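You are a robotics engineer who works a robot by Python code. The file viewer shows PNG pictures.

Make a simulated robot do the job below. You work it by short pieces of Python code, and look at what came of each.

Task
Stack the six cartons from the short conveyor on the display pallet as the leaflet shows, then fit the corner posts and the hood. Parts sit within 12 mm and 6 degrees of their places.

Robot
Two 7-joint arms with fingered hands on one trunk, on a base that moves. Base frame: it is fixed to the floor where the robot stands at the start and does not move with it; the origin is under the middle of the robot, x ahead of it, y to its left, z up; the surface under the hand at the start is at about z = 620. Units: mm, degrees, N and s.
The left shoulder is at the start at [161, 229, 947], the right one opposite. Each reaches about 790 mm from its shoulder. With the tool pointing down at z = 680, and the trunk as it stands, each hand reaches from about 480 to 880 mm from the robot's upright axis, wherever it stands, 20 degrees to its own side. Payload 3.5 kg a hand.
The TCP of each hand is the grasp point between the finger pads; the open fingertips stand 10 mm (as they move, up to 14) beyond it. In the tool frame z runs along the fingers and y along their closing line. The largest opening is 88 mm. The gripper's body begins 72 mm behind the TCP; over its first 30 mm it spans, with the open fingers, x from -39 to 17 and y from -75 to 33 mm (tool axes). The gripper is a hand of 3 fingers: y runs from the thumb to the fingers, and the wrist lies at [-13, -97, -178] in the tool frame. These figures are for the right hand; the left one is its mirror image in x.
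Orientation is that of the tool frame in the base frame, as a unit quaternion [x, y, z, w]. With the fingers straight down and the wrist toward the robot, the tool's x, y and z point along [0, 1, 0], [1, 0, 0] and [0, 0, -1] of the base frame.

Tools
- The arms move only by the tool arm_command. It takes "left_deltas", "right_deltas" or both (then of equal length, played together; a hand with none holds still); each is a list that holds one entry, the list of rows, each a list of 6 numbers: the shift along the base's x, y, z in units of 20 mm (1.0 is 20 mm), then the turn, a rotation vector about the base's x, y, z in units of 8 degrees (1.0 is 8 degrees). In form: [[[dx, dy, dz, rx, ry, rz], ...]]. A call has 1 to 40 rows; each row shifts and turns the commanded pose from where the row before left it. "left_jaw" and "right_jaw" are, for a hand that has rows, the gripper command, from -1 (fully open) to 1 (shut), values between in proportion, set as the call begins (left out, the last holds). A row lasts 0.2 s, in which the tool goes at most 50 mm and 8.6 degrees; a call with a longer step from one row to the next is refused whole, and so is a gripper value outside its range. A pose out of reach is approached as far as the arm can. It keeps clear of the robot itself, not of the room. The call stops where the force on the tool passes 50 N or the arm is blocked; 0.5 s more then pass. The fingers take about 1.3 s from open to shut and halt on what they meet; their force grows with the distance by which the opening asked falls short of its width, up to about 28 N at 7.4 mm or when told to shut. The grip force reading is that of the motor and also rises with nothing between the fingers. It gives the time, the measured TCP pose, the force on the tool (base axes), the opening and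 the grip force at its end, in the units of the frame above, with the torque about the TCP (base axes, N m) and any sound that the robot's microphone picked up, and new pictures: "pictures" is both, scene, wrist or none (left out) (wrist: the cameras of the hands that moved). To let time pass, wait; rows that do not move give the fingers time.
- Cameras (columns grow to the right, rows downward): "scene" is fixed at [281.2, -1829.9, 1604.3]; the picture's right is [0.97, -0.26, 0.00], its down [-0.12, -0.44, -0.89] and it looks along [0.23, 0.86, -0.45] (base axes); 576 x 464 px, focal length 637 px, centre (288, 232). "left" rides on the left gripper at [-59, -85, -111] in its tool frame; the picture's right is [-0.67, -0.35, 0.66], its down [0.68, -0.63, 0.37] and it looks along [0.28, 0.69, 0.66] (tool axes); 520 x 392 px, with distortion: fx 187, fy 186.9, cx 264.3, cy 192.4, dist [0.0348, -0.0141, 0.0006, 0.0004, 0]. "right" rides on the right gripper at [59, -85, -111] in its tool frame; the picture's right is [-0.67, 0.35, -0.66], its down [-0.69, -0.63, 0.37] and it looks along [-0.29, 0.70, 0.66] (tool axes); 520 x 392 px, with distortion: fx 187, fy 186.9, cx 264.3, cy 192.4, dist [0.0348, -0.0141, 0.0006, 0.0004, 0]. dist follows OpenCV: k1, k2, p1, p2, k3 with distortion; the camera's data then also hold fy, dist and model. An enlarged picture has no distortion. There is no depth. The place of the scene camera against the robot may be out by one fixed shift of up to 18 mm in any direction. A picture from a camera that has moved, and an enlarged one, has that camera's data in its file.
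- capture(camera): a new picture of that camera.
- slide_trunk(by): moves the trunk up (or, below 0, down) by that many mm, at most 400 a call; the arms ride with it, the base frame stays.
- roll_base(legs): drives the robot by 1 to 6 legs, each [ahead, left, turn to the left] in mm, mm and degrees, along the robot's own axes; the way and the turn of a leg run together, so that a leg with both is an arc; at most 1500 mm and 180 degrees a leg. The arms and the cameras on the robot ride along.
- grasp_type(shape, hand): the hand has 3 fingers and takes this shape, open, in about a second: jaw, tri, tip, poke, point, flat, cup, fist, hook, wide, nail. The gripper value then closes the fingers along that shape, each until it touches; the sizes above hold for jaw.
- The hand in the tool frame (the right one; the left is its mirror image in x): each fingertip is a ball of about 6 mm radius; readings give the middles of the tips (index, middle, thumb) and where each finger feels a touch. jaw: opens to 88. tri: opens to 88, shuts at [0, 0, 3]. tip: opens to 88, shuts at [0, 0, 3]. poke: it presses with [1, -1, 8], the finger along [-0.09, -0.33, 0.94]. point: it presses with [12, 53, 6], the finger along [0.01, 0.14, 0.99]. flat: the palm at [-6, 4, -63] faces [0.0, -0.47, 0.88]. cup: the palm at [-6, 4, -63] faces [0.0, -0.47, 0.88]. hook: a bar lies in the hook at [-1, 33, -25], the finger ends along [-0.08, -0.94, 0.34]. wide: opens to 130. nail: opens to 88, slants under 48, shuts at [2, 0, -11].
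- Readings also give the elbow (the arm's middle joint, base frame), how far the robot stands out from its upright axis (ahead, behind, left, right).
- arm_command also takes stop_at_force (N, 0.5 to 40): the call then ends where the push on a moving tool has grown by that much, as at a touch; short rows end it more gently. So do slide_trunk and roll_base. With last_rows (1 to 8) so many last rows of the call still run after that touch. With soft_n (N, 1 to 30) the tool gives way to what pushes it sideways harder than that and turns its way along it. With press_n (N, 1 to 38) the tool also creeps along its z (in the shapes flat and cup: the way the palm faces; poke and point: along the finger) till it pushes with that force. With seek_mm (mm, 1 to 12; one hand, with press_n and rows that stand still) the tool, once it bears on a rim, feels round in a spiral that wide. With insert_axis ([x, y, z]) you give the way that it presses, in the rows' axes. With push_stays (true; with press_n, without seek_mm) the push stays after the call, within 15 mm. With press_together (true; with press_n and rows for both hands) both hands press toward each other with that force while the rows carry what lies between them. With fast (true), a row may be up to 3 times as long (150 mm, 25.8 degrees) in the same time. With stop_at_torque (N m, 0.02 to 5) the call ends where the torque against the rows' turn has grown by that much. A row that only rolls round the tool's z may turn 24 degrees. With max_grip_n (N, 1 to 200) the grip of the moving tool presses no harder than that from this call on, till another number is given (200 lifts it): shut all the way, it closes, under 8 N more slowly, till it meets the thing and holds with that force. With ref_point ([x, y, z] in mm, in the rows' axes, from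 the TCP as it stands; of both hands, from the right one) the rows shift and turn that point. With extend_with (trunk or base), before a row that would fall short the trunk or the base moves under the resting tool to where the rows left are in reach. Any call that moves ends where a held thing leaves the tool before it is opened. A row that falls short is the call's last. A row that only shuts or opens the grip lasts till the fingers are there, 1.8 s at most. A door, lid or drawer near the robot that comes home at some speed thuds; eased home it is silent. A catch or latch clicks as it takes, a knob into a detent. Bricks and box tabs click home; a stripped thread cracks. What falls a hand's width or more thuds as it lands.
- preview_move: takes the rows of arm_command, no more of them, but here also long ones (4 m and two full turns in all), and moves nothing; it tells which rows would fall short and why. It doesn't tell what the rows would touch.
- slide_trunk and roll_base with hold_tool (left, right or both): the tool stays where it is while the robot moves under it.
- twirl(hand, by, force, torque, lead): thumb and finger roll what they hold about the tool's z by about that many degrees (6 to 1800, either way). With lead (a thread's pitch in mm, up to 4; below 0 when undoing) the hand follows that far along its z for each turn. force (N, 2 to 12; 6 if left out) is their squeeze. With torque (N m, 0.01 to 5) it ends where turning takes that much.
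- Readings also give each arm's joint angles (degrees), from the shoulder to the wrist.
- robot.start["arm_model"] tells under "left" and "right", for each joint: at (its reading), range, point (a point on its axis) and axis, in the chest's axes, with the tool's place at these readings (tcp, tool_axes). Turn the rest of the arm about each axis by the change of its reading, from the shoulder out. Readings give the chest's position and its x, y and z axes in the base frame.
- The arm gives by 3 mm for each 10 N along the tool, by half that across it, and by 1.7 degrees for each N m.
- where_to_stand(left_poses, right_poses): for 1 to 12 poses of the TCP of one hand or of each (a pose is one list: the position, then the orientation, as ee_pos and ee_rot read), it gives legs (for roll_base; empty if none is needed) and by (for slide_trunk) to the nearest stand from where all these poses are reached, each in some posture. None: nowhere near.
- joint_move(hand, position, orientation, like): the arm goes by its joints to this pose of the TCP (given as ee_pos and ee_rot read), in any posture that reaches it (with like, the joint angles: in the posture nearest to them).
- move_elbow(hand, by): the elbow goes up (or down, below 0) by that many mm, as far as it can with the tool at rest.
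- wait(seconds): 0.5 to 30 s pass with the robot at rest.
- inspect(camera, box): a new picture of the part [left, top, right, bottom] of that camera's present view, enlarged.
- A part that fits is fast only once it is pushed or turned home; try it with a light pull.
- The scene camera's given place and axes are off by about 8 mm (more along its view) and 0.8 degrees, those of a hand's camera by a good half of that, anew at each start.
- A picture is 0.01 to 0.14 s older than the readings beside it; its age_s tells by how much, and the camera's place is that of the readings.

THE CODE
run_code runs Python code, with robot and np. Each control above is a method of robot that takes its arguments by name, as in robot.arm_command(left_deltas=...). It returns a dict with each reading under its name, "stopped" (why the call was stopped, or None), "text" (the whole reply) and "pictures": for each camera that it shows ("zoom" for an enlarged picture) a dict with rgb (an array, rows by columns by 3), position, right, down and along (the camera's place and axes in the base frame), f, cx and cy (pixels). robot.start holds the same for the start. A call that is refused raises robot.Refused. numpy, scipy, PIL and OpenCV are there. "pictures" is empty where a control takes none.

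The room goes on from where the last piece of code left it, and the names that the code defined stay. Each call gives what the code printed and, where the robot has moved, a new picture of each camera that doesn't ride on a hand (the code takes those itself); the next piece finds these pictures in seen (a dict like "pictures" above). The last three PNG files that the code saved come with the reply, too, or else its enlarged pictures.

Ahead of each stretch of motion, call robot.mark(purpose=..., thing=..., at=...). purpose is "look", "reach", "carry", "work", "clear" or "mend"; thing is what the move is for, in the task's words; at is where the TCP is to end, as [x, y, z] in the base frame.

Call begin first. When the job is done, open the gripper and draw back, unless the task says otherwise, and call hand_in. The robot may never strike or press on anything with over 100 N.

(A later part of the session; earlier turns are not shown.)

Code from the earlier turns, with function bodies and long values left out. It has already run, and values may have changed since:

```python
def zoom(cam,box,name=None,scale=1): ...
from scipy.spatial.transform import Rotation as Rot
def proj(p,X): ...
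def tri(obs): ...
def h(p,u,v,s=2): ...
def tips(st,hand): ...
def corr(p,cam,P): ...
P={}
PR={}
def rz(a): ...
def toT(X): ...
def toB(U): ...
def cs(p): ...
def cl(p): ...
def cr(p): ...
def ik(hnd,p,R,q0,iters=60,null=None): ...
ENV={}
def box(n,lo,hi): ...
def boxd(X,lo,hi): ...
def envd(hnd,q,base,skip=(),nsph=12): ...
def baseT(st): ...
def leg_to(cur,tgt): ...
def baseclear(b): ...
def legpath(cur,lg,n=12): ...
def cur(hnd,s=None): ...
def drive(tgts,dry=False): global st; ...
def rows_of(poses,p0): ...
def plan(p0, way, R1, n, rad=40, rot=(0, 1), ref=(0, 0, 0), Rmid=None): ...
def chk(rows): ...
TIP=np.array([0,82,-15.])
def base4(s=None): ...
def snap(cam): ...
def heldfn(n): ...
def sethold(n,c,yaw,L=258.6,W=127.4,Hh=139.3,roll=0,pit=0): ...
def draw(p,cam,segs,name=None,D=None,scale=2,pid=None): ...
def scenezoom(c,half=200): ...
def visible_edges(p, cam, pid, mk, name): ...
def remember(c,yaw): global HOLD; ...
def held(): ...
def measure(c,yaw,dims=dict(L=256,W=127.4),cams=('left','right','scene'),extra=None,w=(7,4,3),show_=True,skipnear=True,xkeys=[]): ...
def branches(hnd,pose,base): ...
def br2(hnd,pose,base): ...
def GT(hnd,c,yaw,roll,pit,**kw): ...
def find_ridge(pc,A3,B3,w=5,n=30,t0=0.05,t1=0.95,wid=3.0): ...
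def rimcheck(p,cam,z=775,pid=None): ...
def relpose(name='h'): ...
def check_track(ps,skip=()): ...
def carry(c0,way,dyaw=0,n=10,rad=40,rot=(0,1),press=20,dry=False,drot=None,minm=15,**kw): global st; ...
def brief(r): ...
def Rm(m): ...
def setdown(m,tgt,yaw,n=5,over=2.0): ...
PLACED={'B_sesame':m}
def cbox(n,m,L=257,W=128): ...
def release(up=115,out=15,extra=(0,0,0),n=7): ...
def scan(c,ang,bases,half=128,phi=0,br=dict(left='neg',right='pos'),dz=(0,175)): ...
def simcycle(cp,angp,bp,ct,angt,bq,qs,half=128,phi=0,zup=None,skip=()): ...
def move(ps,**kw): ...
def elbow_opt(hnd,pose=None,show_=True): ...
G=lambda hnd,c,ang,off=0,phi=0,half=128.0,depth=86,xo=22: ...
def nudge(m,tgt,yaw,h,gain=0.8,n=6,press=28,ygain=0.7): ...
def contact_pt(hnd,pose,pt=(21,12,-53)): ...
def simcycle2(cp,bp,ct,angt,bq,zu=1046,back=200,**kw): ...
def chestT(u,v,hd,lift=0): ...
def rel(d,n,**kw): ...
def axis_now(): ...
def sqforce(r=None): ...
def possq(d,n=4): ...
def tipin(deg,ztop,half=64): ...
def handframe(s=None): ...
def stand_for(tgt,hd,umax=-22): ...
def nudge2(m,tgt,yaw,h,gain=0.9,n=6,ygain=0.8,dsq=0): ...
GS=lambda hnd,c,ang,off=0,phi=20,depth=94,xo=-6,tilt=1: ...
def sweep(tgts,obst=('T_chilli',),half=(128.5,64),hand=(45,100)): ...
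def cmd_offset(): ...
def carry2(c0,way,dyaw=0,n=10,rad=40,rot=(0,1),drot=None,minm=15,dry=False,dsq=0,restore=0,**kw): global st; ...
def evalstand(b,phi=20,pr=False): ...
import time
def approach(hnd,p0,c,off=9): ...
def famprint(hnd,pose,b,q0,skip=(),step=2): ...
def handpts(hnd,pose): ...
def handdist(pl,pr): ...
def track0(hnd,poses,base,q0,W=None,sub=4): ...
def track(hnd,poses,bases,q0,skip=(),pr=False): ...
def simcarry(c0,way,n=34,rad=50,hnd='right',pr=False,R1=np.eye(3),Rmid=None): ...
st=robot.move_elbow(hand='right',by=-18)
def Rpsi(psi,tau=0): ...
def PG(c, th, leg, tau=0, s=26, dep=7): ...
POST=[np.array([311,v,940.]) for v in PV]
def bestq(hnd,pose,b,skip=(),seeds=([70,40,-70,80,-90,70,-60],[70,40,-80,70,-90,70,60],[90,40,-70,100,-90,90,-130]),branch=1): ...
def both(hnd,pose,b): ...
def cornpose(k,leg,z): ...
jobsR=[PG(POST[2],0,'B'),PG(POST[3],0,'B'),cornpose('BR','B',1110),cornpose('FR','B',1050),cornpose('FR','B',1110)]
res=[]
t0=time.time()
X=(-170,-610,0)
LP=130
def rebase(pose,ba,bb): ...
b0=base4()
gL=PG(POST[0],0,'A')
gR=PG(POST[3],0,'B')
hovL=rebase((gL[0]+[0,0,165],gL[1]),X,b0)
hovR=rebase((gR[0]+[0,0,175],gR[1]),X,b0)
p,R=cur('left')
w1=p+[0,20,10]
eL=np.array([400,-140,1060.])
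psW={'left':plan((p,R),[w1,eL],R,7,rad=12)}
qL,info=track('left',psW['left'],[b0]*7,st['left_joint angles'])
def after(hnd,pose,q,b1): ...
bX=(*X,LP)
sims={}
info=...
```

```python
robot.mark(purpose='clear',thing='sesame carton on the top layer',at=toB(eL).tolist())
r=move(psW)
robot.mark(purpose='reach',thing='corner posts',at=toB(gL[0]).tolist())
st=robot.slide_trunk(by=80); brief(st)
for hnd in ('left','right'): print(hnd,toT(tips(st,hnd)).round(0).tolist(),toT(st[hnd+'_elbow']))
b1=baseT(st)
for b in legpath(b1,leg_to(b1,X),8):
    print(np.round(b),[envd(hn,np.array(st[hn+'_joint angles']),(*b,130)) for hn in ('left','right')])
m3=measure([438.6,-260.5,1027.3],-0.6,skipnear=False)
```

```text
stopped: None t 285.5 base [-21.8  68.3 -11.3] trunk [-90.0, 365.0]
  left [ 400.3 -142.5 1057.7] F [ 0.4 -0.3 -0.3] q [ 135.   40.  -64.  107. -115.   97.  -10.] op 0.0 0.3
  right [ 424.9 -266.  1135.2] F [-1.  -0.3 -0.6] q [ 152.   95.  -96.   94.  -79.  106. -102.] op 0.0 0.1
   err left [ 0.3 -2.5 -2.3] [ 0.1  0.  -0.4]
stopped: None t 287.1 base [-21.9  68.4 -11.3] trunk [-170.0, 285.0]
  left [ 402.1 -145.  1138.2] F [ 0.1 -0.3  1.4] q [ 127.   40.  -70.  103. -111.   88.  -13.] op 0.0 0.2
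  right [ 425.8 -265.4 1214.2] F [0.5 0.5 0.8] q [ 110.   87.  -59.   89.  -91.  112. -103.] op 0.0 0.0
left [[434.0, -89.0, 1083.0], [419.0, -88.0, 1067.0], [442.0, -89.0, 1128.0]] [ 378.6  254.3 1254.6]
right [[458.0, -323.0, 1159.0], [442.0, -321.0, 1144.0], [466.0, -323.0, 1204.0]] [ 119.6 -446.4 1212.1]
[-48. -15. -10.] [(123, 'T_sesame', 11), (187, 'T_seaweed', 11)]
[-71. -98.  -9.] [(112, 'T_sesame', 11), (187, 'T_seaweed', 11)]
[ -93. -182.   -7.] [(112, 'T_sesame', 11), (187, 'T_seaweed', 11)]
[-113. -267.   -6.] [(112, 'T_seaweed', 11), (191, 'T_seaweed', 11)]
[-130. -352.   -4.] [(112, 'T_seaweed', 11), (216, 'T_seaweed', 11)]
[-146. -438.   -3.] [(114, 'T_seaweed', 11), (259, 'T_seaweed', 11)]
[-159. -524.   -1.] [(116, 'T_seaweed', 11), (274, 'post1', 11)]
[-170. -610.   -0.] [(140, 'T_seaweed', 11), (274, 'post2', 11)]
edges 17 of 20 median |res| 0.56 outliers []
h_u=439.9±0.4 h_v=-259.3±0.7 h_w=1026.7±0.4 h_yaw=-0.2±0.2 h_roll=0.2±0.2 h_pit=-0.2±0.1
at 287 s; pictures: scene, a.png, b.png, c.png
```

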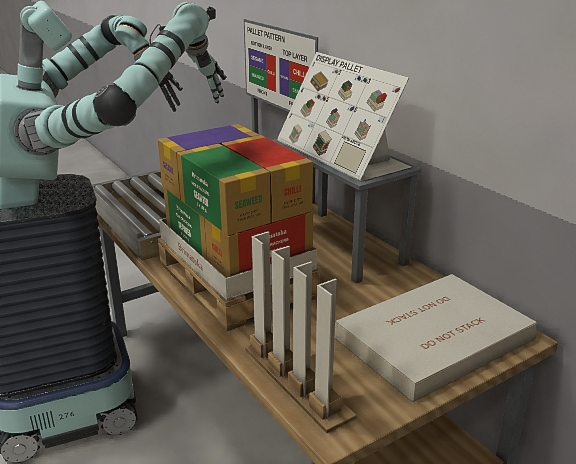

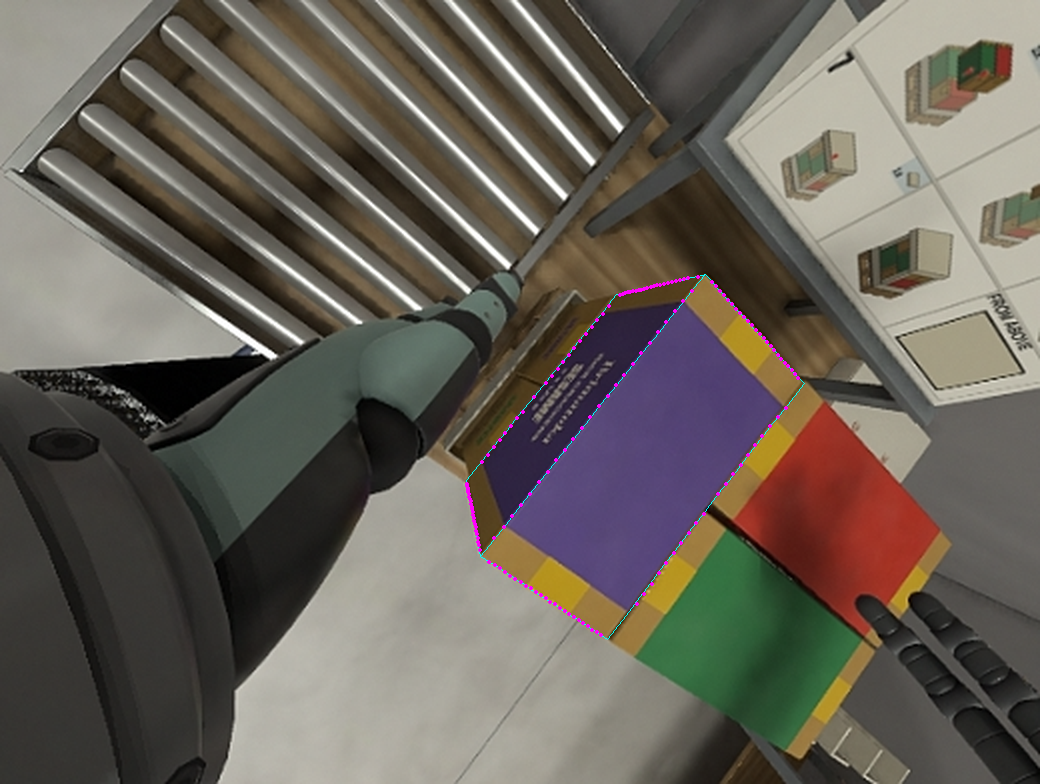

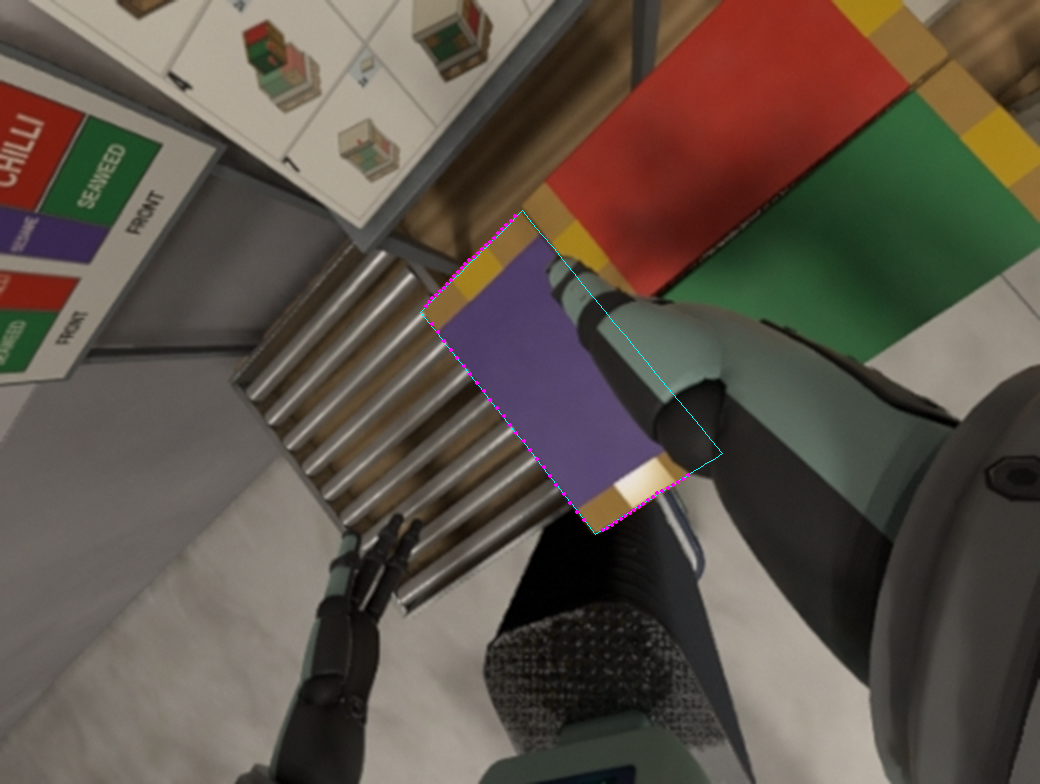

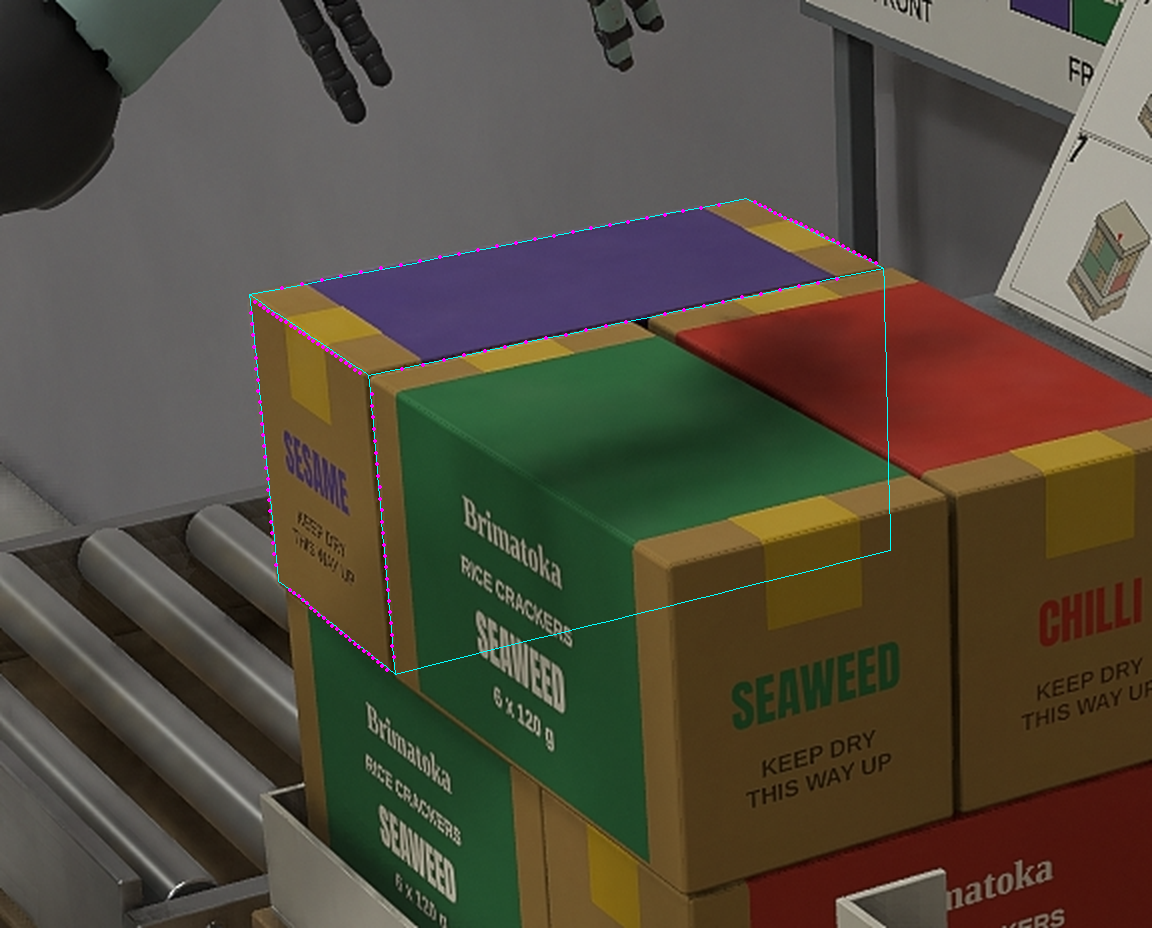

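```python
PLACED['T_sesame']=m3; cbox('T_sesame',m3)
zoom('scene',[270,85,415,185],'a.png',2)
zoom('left',[370,50,520,210],'b.png',2)
zoom('left',[205,130,325,250],'c.png',2)
```

```text
at 287 s; pictures: a.png, b.png, c.png
```

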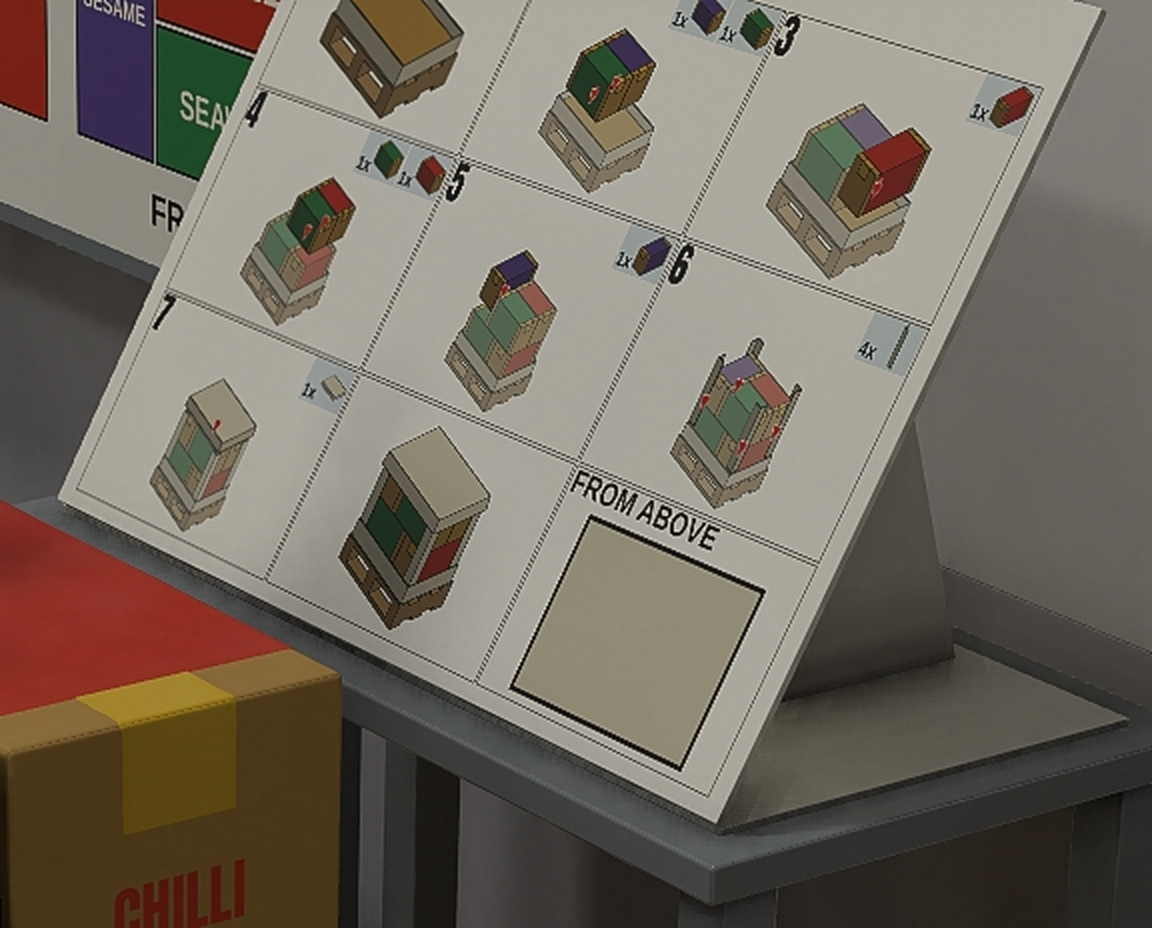

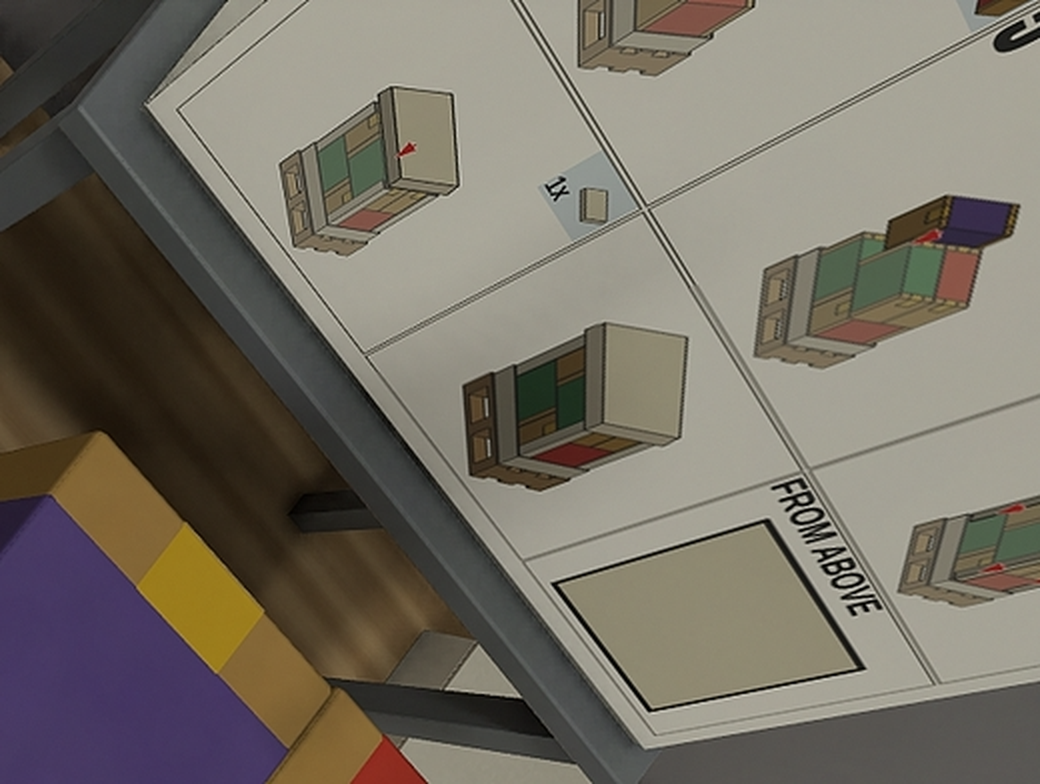

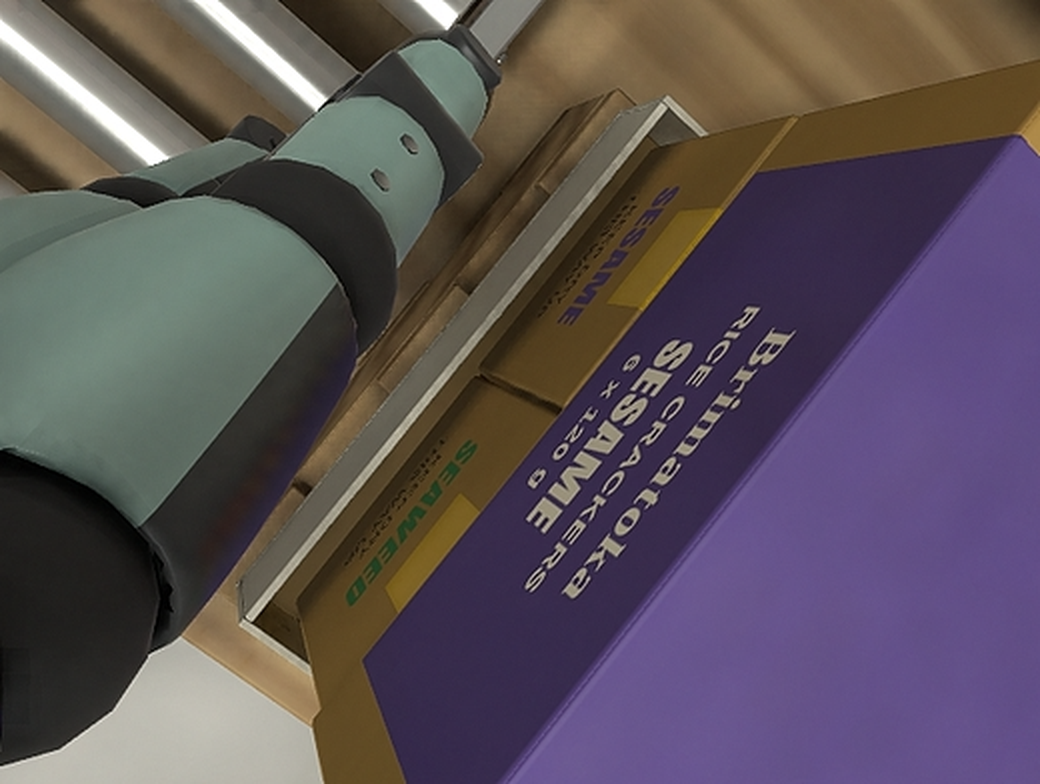

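```python
r=drive([X])
for hnd in ('right','left'):
    st=robot.grasp_type(shape='jaw',hand=hnd)
brief(st)
for hnd in ('left','right'): print(hnd,st[hnd+'_fingertips'])
```

```text
legs [[-80.43994258686953, -690.8128745400196, 11.349999999999998]] clear [242.  97.]
stopped: None t 291.0 base [-167.6 -596.6   -0.1] trunk [-170.0, 285.0]
  left [ 288.6 -714.5 1139.8] F [0.5 0.8 0.6] q [ 127.   40.  -70.  103. -111.   88.  -13.] op 0.0 0.0
  right [ 335.2 -828.8 1216.5] F [0.4 0.4 0.5] q [ 111.   87.  -59.   89.  -91.  112. -103.] op 0.0 0.0
stopped: None t 292.9 base [-167.6 -596.4   -0.1] trunk [-170.0, 285.0]
  left [ 288.7 -716.7 1140.9] F [-0.3 -0.1  0.5] q [ 128.   40.  -70.  103. -111.   88.  -13.] op 83.8 0.1
  right [ 333.1 -832.4 1215.3] F [ 0.3  0.2 -0.4] q [ 111.   87.  -59.   89.  -91.  112. -103.] op 81.0 0.0
left [[-5.4, 53.4, 1.1], [9.0, 56.3, 2.7], [-9.9, -41.6, 3.7]]
right [[4.3, 49.8, 1.4], [-8.8, 50.6, 3.2], [-0.4, -49.8, 1.1]]
at 293 s; pictures: scene
```

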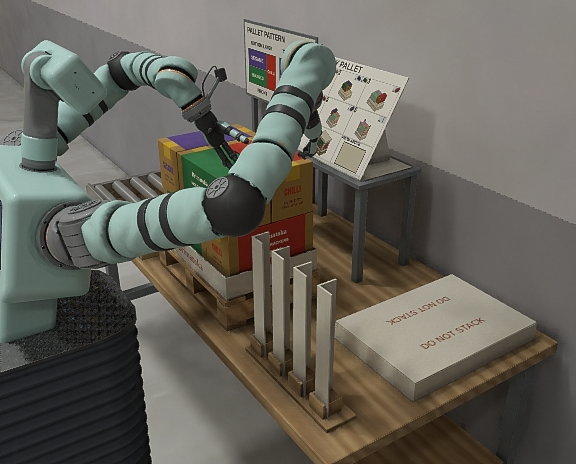

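```python
def setpost(n,c,yaw,rx=0,ry=0,sg=(4,4,3,4,1.5,1.5)):
    for k,v_,s_ in zip(('u','v','w','yaw','rx','ry'),(*c,yaw,rx,ry),sg): P[n+'_'+k]=float(v_); PR[n+'_'+k]=(float(v_),s_)
    return [n+'_'+k for k in ('u','v','w','yaw','rx','ry')]
P.update(pS=45.,pT=3.,pH=311.); PR.update(pS=(45,2),pT=(3,0.5),pH=(311,3))
def postR(n,Q): return Rot.from_rotvec(np.radians([Q[n+'_rx'],Q[n+'_ry'],0])).as_matrix()@rz(Q[n+'_yaw'])
def postpt(n,k,zf):
    def f(Q):
        S,T=Q['pS'],Q['pT']; xy=[(0,0),(0,-S),(T,-S),(T,-T),(S,-T),(S,0)][k]
        return toB(np.array([Q[n+'_u'],Q[n+'_v'],Q[n+'_w']])+postR(n,Q)@np.array([*xy,-zf*Q['pH']]))
    return f
def postwire(n,zf=1):
    return [(postpt(n,k,z)(P),postpt(n,(k+1)%6,z)(P)) for k in range(6) for z in (0,zf)]+[(postpt(n,k,0)(P),postpt(n,k,zf)(P)) for k in range(6)]
def zoomat(cam,pts,pad=12,minw=87):
    p0=snap(cam); pc=corr(p0,cam,P); uv=proj(pc,toB(np.array(pts))); Hh,Ww=p0['rgb'].shape[:2]
    c=(uv.max(0)+uv.min(0))/2; w=max(np.ptp(uv[:,0])+2*pad,(np.ptp(uv[:,1])+2*pad)*Ww/Hh,minw); w=min(w,Ww); hh=w*Hh/Ww
    l=int(np.clip(c[0]-w/2,0,Ww-w)); t=int(np.clip(c[1]-hh/2,0,Hh-hh))
    return zoom(cam,[l,t,int(l+w),int(t+hh)])
for i in range(4): setpost('p%d'%i,POST[i],0)
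segs=sum([postwire('p%d'%i) for i in range(4)],[])
for cam,nm in (('scene','a'),('left','b'),('right','c')):
    p=zoomat(cam,[POST[0]+[45,0,0],POST[0],POST[3]+[0,-45,0],POST[3]+[45,0,0],POST[0]-[0,0,60],POST[3]-[0,0,60]]); draw(p,cam,segs,nm+'.png')
```

```text
at 297 s; pictures: a.png, b.png, c.png
```

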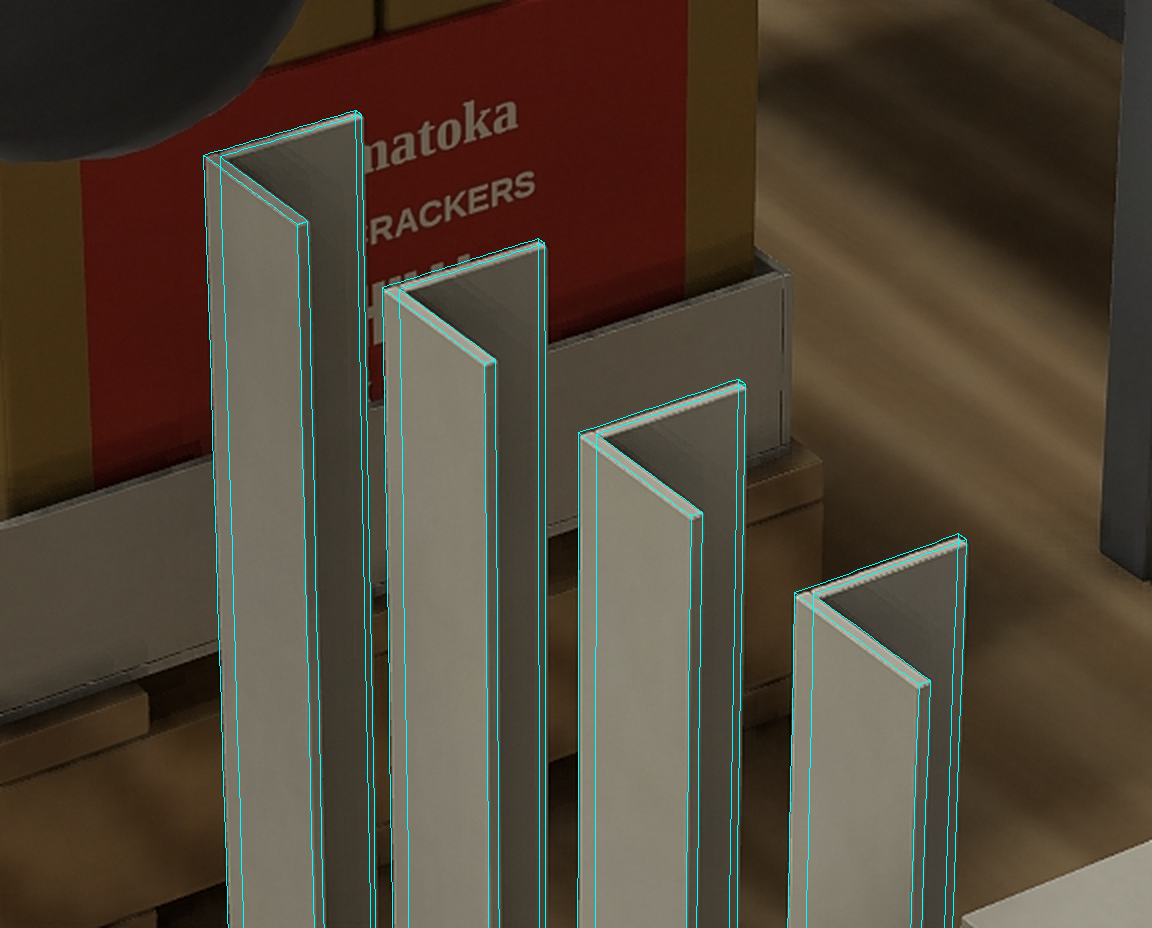

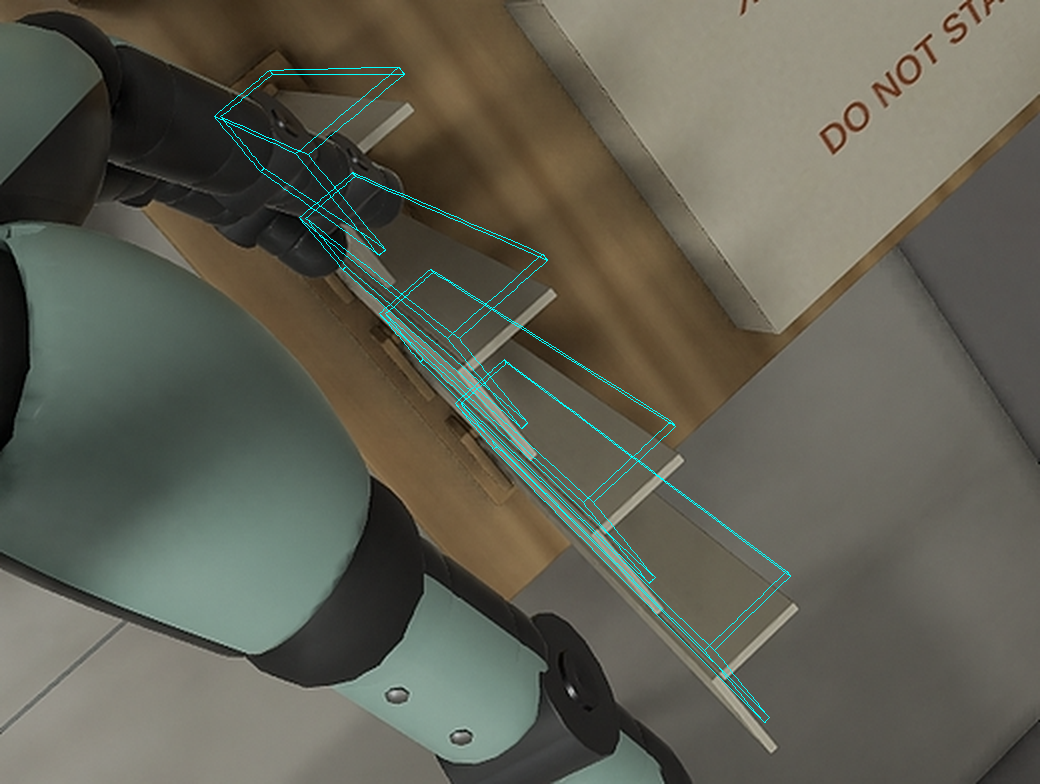

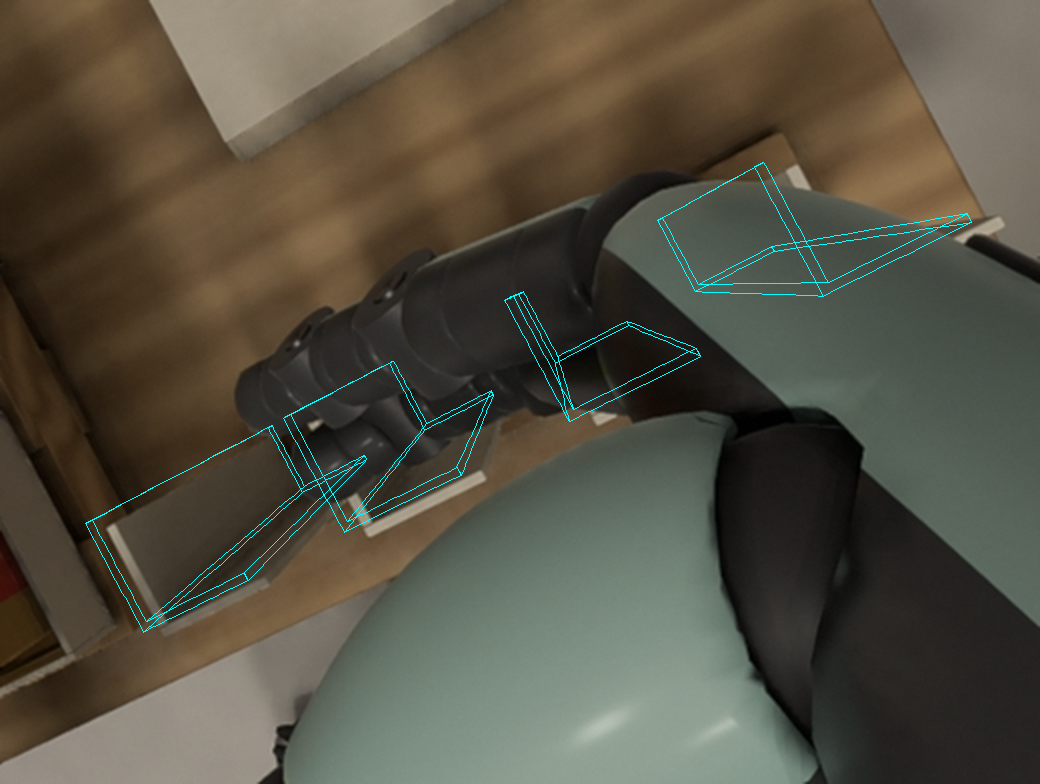

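```python
pS_=zoomat('scene',[POST[0]+[45,0,0],POST[0],POST[3]+[0,-45,0],POST[3]+[45,0,0],POST[0]-[0,0,60],POST[3]-[0,0,60]])
pL_=zoomat('left',[POST[0]+[45,0,0],POST[0],POST[3]+[0,-45,0],POST[3]+[45,0,0],POST[0]-[0,0,60],POST[3]-[0,0,60]])
pR_=zoomat('right',[POST[0]+[45,0,0],POST[0],POST[3]+[0,-45,0],POST[3]+[45,0,0],POST[0]-[0,0,60],POST[3]-[0,0,60]])
for nm,obs in (('p0 Bend',[h(cs(pS_),358,114),h(cl(pL_),410,107),h(cr(pR_),111,526)]),
               ('p1 Aend',[h(cs(pS_),490,363),h(cl(pL_),532,458),h(cr(pR_),484,477)]),
               ('p3 Aend',[h(cs(pS_),924,686),h(cl(pL_),773,749),h(cr(pR_),1001,222)]),
               ('p3 Bend',[h(cs(pS_),962,541),h(cl(pL_),795,607),h(cr(pR_),793,168)])):
    Xp,e=tri(obs); X2,e2=tri(obs[1:]); print(nm,toT(Xp),e,toT(X2),e2)
mt=measure(PLACED['T_seaweed'][0],PLACED['T_seaweed'][1],cams=('left','right'),skipnear=False)
for cam in ('left','right'): rimcheck(snap(cam),cam)
```

```text
p0 Bend [ 350.1 -718.8  945.5] [0.3, 0.7, 0.9] [ 350.2 -718.9  946.2] [0.8, 0.8]
p1 Aend [ 307.2 -844.4  945.3] [0.4, 0.8, 0.9] [ 307.2 -844.   946.9] [0.6, 0.6]
p3 Aend [  307.3 -1011.7   944.6] [0.3, 1.0, 1.0] [  307.3 -1010.5   946.5] [0.8, 0.8]
p3 Bend [ 349.5 -969.6  945.1] [0.3, 1.0, 1.1] [ 349.4 -968.8  946.6] [0.9, 0.9]
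edges 13 of 16 median |res| 0.53 outliers [('qright', 'right(-1, -1, 0)(1, -1, 0)', [4.0, 5.0])]
h_u=374.7±0.8 h_v=-458.4±0.9 h_w=1029.2±1.6 h_yaw=-88.8±0.3 h_roll=0.0±0.3 h_pit=-0.1±0.2
  left right 30 median -599.1 iqr 1.2 model -592.0
  left near 22 median 297.4 iqr 1.2 model 298.8
  right right 7 median -571.4 iqr 1.9 model -592.0
  right near 10 median 288.9 iqr 15.3 model 298.8
at 303 s; pictures: a.png, b.png
```

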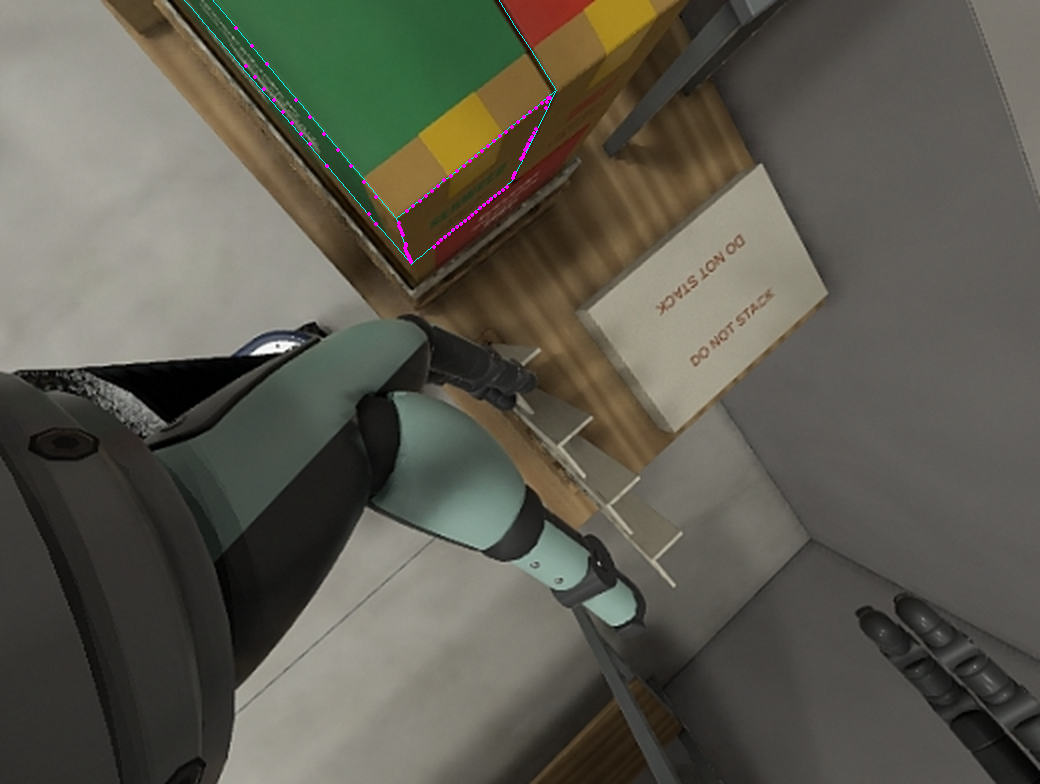

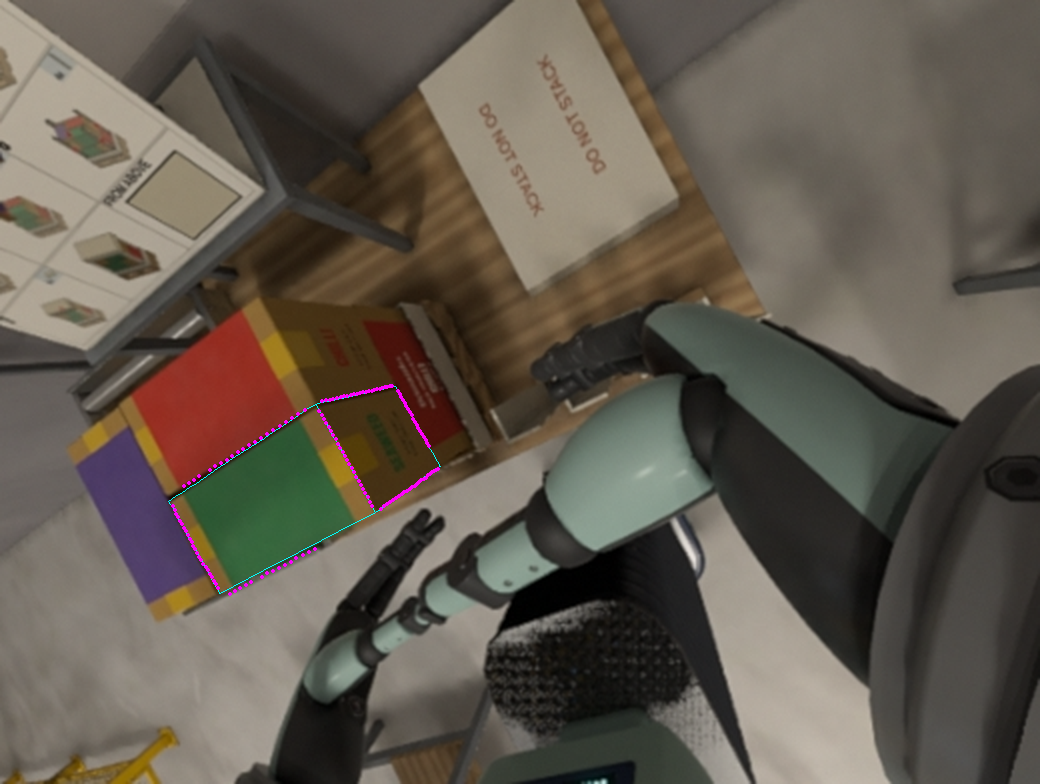

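```python
PV=[-717.3,-800.6,-884,-967.3]; POST=[np.array([305.5,v,945.]) for v in PV]
for i in range(4): box('post%d'%i,(305.5,PV[i]-45,629),(350.5,PV[i],945))
gL=PG(POST[0],0,'A'); gR=PG(POST[3],0,'B')
ps={}
for hnd,g in (('left',gL),('right',gR)):
    ps[hnd]=plan(cur(hnd),[g[0]+[0,0,110],g[0]+[0,0,45]],g[1],19,rad=40,rot=(0,0.88))
    print(chk(rows_of(ps[hnd],cur(hnd))))
check_track(ps)
print([handdist(a_,b_) for a_,b_ in zip(ps['left'],ps['right'])])
```

```text
(np.float64(10.0), np.float64(7.3))
(np.float64(17.1), np.float64(4.8))
 track left [ 138.   17.  -98.   88. -118.   84. -102.] {'err': np.float64(0.1), 'margin': 31, 'self': 51, 'env': (143, 'post0', 8)}
 track right [ 114.   82.  -95.  108. -150.  137.  -98.] {'err': np.float64(0.1), 'margin': 13, 'self': 167, 'env': (132, 'post2', 8)}
[207, 206, 193, 178, 163, 150, 137, 124, 111, 101, 93, 88, 85, 83, 83, 84, 83, 82, 82]
at 303 s; pictures: none, as the robot has not moved
```

```python
robot.mark(purpose='reach',thing='first two corner posts',at=toB(gL[0]).tolist())
r=move(ps,left_jaw=0.2,right_jaw=0.2)
for hnd in ('left','right'): print(hnd,st[hnd+'_fingertips'])
for i in range(4): setpost('p%d'%i,POST[i],0)
segs=sum([postwire('p%d'%i) for i in range(4)],[])
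def postbox(i,dz=60): return [POST[i]+[45,0,0],POST[i],POST[i]+[0,-45,0],POST[i]+[0,-45,-dz],POST[i]+[45,0,-dz]]
pL_=zoomat('left',postbox(0,150)+[cur('left')[0]],pad=25); draw(pL_,'left',segs,'a.png')
pR_=zoomat('right',postbox(3,150)+[cur('right')[0]],pad=25); draw(pR_,'right',segs,'b.png')
pS_=zoomat('scene',postbox(0)+postbox(3)+[cur('left')[0]+[0,0,60]]); draw(pS_,'scene',segs,'c.png')
```

```text
stopped: None t 307.5 base [-167.6 -596.4   -0.1] trunk [-170.0, 285.0]
  left [ 306.4 -742.8  984.1] F [0.1 0.6 0. ] q [ 137.   17.  -98.   88. -117.   83. -101.] op 35.2 0.0
  right [ 331.1 -966.5  983.2] F [ 0.7  0.8 -0.6] q [ 121.   81. -106.  108. -143.  130.  -92.] op 35.4 0.0
   err left [-0.6  0.5  1.1] [-0.3  0.2 -0.2]
   err right [-0.4  2.3  0.2] [-0.   0.   0.1]
left [[-4.3, 23.6, 3.2], [9.3, 23.5, 2.8], [0.2, -23.9, 3.2]]
right [[4.5, 23.3, 3.4], [-8.9, 23.4, 3.4], [-0.3, -23.9, 2.4]]
at 307 s; pictures: scene, a.png, b.png, c.png
```

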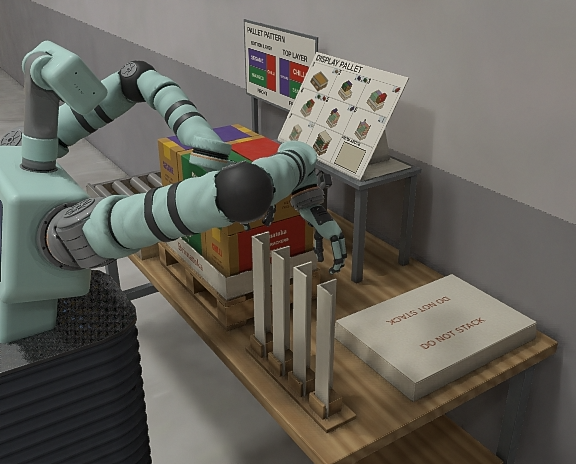

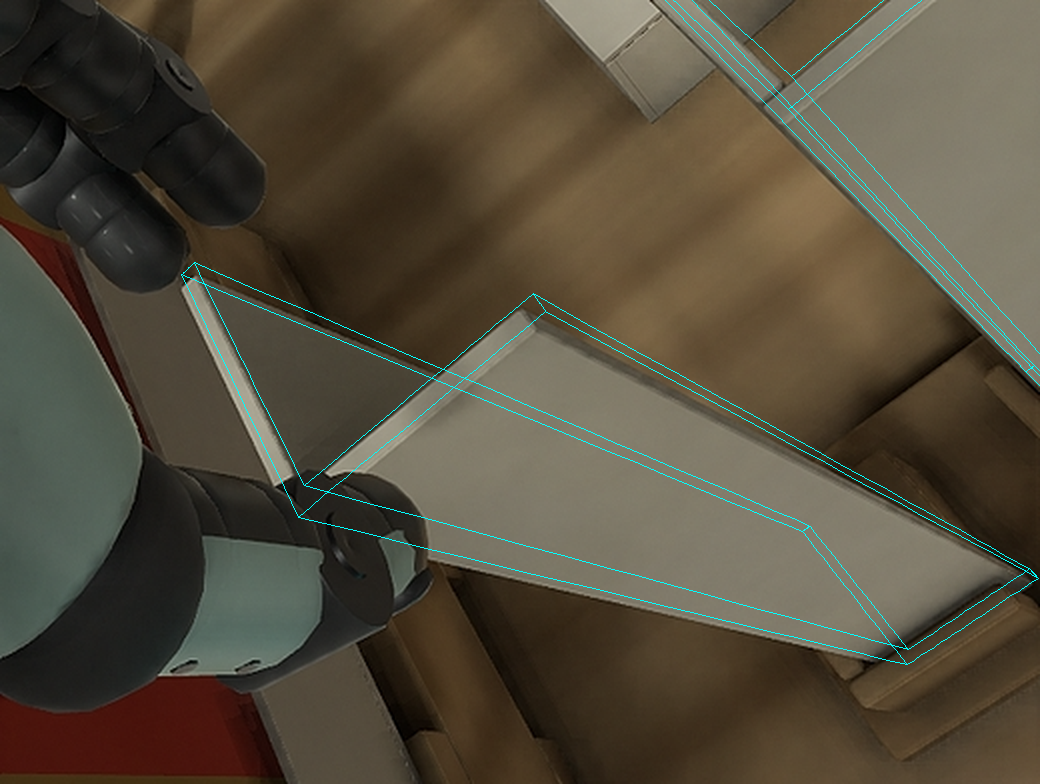

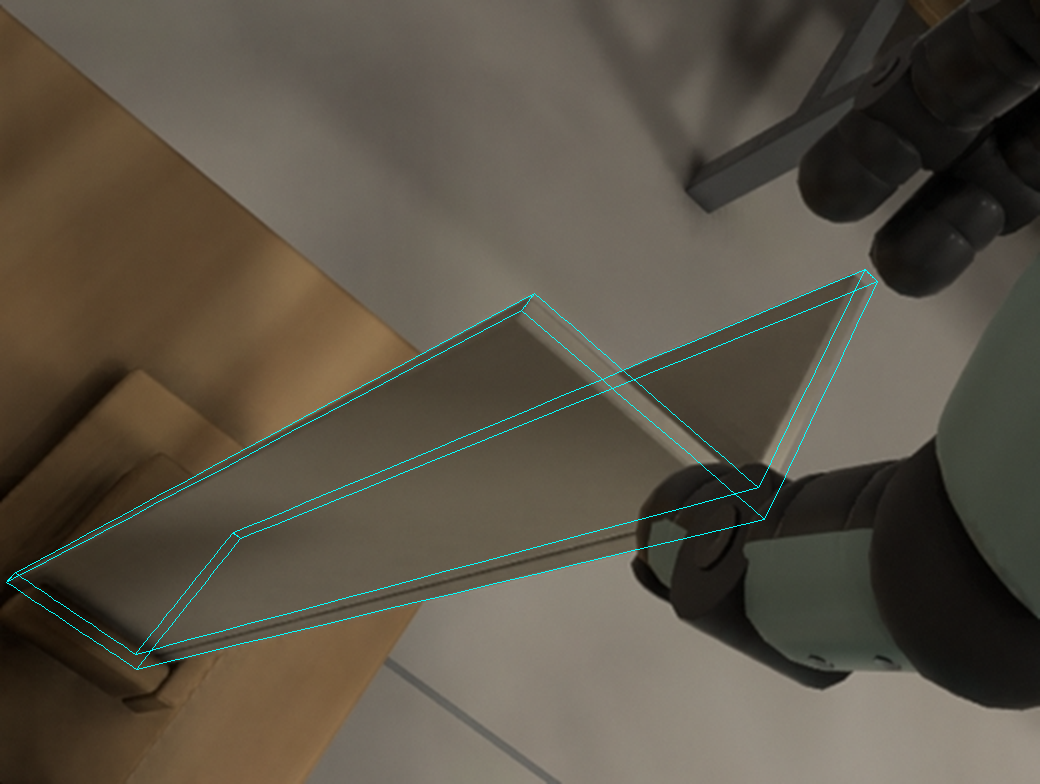

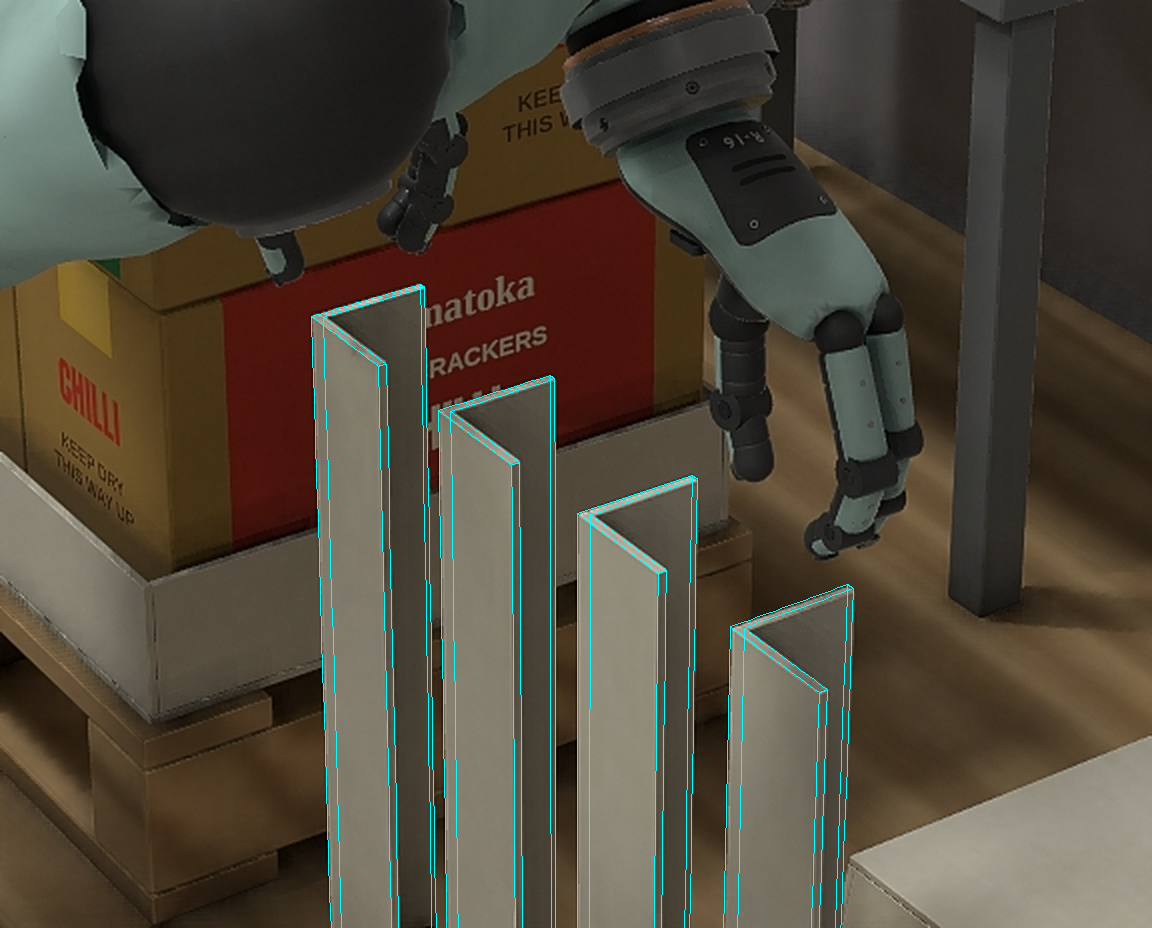

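```python
tL=np.array([306.4,-741.5,937.5]); tR=np.array([331.5,-968.8,937.5])
ps={'left':plan(cur('left'),[tL+[0,0,15],tL],Rpsi(0),5,rad=5),'right':plan(cur('right'),[tR+[0,0,15],tR],Rpsi(-90),5,rad=5)}
r=move(ps,left_jaw=0.5,right_jaw=0.5)
for hnd in ('left','right'): print(hnd,st[hnd+'_fingertips'],st.get(hnd+'_touch'))
pL_=zoomat('left',postbox(0,30)+[cur('left')[0]],pad=25); draw(pL_,'left',segs,'a.png')
pR_=zoomat('right',postbox(3,30)+[cur('right')[0]],pad=25); draw(pR_,'right',segs,'b.png')
pS_=zoomat('scene',postbox(0)+postbox(3)+[cur('left')[0]+[0,0,60]]); draw(pS_,'scene',segs,'c.png')
```

```text
stopped: None t 308.9 base [-167.6 -596.4   -0.1] trunk [-170.0, 285.0]
  left [ 306.3 -739.4  937.1] F [-0.3  0.7  0.3] q [ 134.   14. -101.   90. -121.   81.  -95.] op 21.2 0.0
  right [ 332.9 -970.5  936.2] F [-0.6 -0.2 -0.5] q [ 114.   80. -105.  109. -143.  124.  -85.] op 21.0 0.1
   err left [-0.1  2.1 -0.4] [ 0.2 -0.  -0.1]
   err right [ 1.4 -1.7 -1.3] [0.  0.  0.1]
left [[-5.0, 17.7, 4.0], [8.5, 17.4, 3.7], [0.3, -17.2, 3.2]] None
right [[4.9, 17.3, 3.1], [-9.3, 17.1, 3.6], [0.2, -15.8, 1.4]] None
at 309 s; pictures: scene, a.png, b.png, c.png
```

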